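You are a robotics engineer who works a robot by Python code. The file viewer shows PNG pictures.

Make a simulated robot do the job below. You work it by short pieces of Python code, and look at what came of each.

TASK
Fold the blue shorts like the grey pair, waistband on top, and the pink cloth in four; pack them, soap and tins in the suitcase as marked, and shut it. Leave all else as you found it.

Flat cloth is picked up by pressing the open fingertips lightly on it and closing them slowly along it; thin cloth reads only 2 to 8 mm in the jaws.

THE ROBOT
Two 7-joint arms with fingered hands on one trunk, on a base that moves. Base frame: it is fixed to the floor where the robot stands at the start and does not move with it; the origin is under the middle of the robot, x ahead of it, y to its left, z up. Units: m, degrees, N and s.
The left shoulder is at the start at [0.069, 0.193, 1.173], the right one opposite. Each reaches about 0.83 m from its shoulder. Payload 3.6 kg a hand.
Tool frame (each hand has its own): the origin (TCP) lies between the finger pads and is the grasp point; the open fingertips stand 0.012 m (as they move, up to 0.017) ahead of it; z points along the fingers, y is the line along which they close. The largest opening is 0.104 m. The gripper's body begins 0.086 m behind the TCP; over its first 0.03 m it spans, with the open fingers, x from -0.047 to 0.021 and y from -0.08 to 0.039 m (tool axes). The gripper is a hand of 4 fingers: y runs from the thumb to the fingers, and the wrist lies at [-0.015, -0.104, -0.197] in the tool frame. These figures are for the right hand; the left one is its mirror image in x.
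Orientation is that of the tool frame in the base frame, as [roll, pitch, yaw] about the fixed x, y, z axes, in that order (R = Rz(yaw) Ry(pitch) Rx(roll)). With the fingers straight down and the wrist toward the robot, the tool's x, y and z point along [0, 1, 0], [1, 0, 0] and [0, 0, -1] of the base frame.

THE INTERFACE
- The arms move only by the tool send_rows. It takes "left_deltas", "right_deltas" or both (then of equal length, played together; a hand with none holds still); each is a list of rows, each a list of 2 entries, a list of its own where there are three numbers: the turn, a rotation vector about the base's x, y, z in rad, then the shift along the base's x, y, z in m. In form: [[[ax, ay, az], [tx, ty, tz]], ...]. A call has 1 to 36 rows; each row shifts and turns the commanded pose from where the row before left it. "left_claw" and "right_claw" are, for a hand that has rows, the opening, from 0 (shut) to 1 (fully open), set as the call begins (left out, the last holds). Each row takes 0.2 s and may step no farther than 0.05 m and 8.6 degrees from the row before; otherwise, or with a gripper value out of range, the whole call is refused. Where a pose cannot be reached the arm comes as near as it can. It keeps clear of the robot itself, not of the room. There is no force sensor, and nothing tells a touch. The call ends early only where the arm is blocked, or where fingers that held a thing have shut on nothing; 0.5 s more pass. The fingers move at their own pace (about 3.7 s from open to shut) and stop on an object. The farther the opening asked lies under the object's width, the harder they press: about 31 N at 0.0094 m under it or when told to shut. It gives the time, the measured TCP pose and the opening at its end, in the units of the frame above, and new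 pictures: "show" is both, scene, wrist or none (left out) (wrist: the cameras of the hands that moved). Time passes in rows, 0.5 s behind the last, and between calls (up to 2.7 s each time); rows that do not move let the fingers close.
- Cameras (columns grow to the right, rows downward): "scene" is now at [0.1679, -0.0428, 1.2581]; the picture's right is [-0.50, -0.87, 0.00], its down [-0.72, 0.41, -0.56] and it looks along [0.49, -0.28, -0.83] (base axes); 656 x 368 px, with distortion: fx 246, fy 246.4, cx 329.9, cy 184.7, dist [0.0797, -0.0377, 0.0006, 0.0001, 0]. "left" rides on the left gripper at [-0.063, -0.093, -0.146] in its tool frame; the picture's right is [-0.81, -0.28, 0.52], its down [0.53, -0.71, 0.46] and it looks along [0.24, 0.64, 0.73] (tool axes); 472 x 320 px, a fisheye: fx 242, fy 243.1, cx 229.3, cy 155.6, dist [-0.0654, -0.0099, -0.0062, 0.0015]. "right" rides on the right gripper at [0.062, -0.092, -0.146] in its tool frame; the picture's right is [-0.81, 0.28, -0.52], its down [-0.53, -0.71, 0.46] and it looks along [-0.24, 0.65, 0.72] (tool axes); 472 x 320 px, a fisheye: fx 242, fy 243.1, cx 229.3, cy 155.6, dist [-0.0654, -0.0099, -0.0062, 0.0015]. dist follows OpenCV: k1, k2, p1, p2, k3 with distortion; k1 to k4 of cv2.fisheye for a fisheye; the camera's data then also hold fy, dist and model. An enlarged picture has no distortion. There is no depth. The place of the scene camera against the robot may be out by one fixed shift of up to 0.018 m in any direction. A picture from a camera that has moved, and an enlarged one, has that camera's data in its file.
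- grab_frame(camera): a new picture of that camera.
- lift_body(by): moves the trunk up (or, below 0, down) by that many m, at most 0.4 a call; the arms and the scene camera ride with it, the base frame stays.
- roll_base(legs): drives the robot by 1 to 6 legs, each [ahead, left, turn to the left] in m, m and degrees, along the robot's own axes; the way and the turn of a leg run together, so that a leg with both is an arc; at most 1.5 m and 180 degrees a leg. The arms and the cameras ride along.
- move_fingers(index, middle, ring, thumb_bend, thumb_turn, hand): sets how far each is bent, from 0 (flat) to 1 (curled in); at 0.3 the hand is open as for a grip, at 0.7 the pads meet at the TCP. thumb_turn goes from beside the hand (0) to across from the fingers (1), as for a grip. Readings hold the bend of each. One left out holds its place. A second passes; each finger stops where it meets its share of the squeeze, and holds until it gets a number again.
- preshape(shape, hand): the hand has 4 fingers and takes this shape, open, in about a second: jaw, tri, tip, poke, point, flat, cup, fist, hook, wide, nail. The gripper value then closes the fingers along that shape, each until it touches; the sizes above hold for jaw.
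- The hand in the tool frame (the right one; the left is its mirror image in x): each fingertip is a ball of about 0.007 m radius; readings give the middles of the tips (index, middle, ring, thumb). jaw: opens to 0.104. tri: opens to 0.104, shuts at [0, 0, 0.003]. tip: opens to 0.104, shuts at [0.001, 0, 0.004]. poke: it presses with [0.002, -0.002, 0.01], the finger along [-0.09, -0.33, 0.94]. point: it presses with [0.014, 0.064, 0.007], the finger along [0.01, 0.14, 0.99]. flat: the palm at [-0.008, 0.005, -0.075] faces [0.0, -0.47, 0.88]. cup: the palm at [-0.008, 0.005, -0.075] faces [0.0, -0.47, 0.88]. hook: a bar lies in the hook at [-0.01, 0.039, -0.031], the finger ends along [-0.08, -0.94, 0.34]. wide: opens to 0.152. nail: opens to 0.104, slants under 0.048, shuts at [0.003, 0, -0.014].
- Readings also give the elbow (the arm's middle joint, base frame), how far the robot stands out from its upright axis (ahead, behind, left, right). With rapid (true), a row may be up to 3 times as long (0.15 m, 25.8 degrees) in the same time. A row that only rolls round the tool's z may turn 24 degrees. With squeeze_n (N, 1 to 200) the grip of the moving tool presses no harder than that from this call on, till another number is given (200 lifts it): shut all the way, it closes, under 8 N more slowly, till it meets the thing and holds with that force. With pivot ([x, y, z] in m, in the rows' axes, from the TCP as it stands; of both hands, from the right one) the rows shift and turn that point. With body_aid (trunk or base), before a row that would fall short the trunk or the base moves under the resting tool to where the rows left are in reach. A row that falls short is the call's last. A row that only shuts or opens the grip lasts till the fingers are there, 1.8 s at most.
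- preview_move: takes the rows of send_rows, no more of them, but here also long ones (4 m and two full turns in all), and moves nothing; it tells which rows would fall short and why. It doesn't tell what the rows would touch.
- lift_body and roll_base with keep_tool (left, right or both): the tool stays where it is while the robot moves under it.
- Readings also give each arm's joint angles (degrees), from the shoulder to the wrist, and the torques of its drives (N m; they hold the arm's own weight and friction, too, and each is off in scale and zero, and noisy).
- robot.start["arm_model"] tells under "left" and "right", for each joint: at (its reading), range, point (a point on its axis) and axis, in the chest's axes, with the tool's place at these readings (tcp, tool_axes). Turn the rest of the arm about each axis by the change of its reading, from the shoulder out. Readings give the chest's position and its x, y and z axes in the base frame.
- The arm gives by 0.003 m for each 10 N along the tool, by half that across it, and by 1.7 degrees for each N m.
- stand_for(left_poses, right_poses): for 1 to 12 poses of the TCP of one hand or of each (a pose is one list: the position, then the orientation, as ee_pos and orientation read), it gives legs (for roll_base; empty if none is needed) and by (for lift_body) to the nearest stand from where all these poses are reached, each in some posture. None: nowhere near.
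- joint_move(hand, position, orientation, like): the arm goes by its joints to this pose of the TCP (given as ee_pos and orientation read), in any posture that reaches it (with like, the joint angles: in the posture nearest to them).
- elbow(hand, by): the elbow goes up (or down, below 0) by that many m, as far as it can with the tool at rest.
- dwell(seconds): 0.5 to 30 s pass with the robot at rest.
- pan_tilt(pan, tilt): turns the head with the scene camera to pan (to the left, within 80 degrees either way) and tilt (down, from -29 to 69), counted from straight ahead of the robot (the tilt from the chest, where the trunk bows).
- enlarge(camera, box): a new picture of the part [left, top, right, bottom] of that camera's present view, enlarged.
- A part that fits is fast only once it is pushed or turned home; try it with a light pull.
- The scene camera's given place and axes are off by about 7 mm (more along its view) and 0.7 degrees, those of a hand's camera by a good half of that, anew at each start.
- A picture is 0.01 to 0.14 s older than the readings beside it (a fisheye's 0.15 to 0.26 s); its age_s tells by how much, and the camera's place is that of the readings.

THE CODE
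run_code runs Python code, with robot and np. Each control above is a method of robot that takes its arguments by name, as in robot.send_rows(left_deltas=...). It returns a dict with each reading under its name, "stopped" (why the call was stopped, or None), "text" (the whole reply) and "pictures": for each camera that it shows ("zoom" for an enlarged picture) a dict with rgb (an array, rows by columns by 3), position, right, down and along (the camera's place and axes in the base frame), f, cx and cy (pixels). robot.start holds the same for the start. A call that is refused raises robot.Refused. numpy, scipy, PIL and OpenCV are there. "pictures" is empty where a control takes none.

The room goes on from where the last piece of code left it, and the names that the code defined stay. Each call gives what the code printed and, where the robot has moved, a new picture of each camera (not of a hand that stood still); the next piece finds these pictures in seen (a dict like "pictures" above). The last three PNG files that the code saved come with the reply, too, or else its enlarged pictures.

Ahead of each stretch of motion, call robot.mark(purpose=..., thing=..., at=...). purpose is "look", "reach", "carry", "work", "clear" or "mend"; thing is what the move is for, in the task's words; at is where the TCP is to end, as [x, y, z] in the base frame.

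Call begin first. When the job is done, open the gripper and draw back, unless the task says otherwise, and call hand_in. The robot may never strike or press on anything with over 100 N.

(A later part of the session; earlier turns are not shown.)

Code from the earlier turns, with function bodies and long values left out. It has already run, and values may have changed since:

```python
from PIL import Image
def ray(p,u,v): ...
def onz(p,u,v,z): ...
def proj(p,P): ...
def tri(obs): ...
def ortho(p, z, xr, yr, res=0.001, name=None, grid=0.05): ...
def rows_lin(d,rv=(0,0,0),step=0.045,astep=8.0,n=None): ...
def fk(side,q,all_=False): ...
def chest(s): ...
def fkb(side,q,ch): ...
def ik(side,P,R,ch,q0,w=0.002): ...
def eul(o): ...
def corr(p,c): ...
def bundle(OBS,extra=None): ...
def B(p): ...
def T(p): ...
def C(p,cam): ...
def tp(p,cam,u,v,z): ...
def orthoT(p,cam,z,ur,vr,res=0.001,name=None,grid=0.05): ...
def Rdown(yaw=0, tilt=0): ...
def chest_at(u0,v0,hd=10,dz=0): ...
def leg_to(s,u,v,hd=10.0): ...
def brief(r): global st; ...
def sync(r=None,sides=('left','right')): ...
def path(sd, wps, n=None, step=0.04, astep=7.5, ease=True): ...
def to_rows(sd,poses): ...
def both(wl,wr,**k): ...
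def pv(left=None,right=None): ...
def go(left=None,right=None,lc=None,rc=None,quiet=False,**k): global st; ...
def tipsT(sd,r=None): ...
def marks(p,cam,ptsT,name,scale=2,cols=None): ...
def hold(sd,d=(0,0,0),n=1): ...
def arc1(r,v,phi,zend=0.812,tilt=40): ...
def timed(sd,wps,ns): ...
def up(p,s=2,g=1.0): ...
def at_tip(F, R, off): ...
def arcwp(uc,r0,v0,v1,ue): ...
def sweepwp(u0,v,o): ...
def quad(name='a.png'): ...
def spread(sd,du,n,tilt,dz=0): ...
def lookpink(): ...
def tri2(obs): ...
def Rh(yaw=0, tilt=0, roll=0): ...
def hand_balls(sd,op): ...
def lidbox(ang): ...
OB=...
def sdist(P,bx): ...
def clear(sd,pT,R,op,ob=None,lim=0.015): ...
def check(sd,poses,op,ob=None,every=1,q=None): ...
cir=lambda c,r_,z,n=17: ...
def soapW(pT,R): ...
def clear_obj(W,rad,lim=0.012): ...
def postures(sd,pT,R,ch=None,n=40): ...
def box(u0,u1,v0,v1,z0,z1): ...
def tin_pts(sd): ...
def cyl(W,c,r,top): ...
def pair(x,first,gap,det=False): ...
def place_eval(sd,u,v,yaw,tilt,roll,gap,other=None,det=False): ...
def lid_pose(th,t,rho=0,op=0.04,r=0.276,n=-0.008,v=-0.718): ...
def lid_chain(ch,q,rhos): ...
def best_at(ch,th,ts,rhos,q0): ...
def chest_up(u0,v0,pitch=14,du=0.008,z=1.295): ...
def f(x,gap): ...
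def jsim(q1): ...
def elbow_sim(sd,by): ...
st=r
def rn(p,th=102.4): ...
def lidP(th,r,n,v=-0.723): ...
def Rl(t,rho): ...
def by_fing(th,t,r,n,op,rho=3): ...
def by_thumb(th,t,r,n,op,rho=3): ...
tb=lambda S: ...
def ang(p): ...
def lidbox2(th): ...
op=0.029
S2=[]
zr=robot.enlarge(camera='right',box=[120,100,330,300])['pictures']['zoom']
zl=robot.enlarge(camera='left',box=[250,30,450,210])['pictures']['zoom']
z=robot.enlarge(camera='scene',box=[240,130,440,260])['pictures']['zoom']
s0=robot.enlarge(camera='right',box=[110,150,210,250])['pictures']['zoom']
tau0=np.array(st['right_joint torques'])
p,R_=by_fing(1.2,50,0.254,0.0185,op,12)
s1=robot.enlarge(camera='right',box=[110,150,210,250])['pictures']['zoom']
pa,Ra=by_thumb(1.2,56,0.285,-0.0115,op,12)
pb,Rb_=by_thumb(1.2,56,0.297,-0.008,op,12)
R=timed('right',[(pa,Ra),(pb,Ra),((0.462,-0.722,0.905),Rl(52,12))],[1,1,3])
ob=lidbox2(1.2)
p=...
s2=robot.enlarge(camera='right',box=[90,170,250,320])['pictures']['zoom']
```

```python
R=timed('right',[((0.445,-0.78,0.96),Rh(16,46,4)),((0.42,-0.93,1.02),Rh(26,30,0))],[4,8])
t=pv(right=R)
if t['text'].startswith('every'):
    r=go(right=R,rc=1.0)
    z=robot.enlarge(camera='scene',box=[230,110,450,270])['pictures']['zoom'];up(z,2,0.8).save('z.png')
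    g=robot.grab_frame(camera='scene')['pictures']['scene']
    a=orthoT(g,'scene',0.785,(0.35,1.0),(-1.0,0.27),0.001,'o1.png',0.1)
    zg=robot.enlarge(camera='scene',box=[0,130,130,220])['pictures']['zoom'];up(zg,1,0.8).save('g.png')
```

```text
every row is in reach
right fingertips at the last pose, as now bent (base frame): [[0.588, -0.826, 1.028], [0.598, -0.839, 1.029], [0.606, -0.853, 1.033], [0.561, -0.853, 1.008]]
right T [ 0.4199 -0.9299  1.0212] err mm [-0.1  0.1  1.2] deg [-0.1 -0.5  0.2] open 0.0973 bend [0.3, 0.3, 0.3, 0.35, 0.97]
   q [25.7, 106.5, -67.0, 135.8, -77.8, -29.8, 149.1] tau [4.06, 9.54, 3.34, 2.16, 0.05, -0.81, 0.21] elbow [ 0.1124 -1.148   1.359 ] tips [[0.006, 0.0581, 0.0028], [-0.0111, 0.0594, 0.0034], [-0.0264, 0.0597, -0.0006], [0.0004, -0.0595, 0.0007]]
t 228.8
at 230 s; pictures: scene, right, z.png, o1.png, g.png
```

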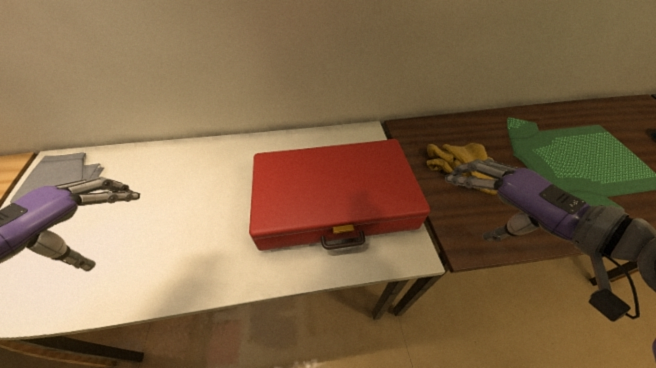

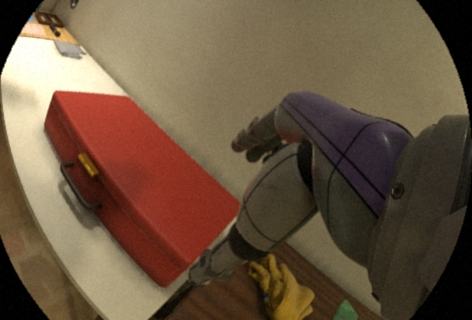

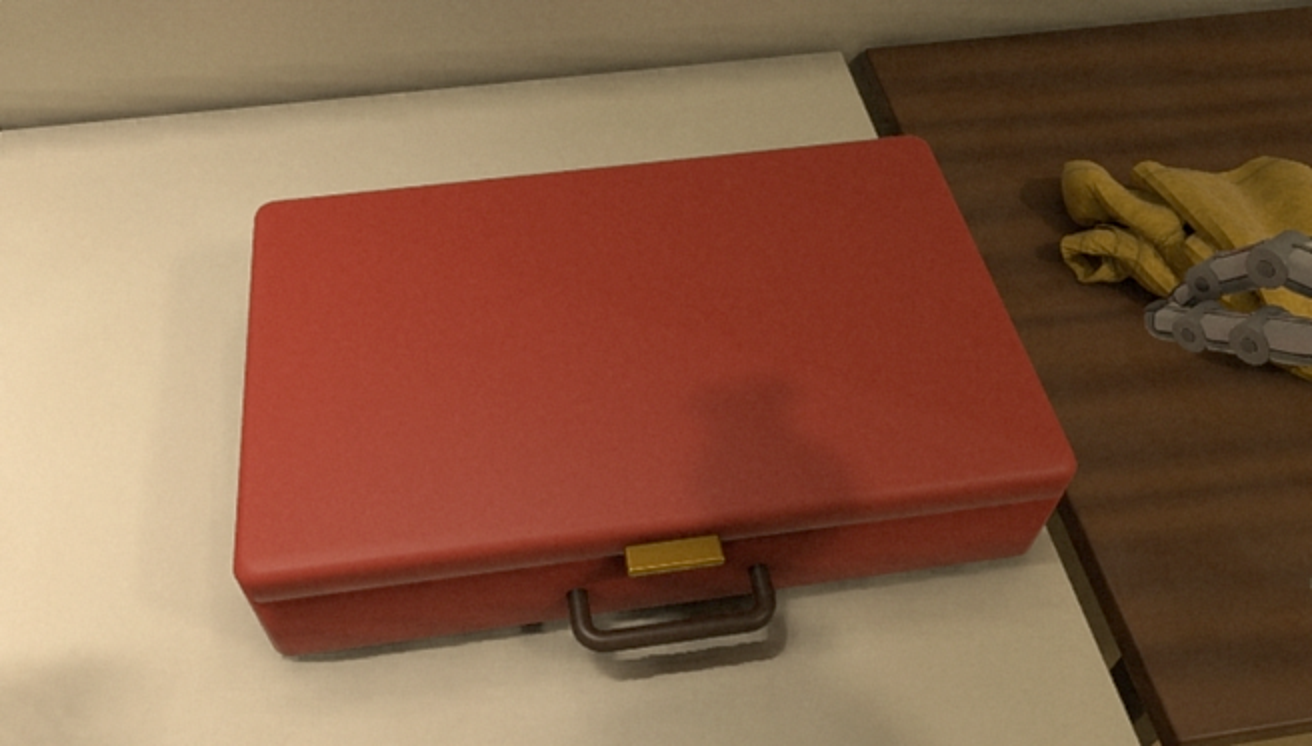

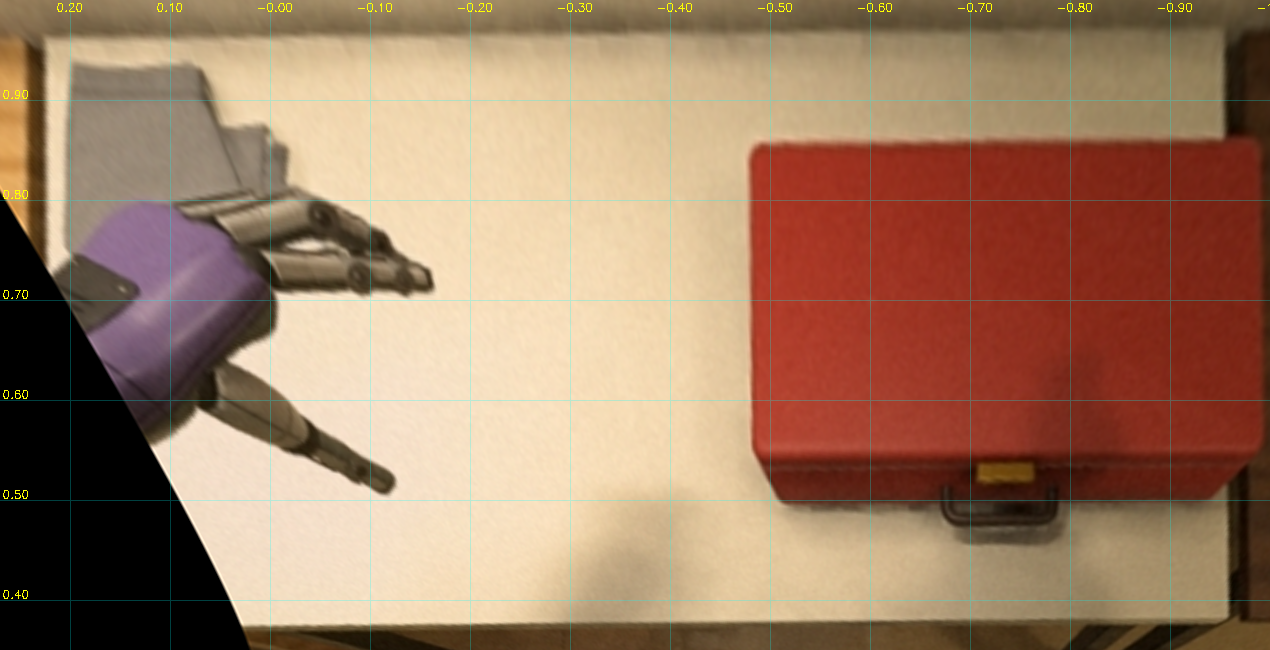

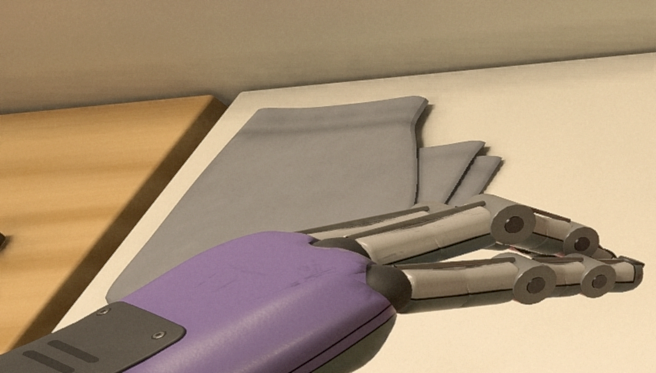

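Request:
hand_in()

```text
Handed in.
```

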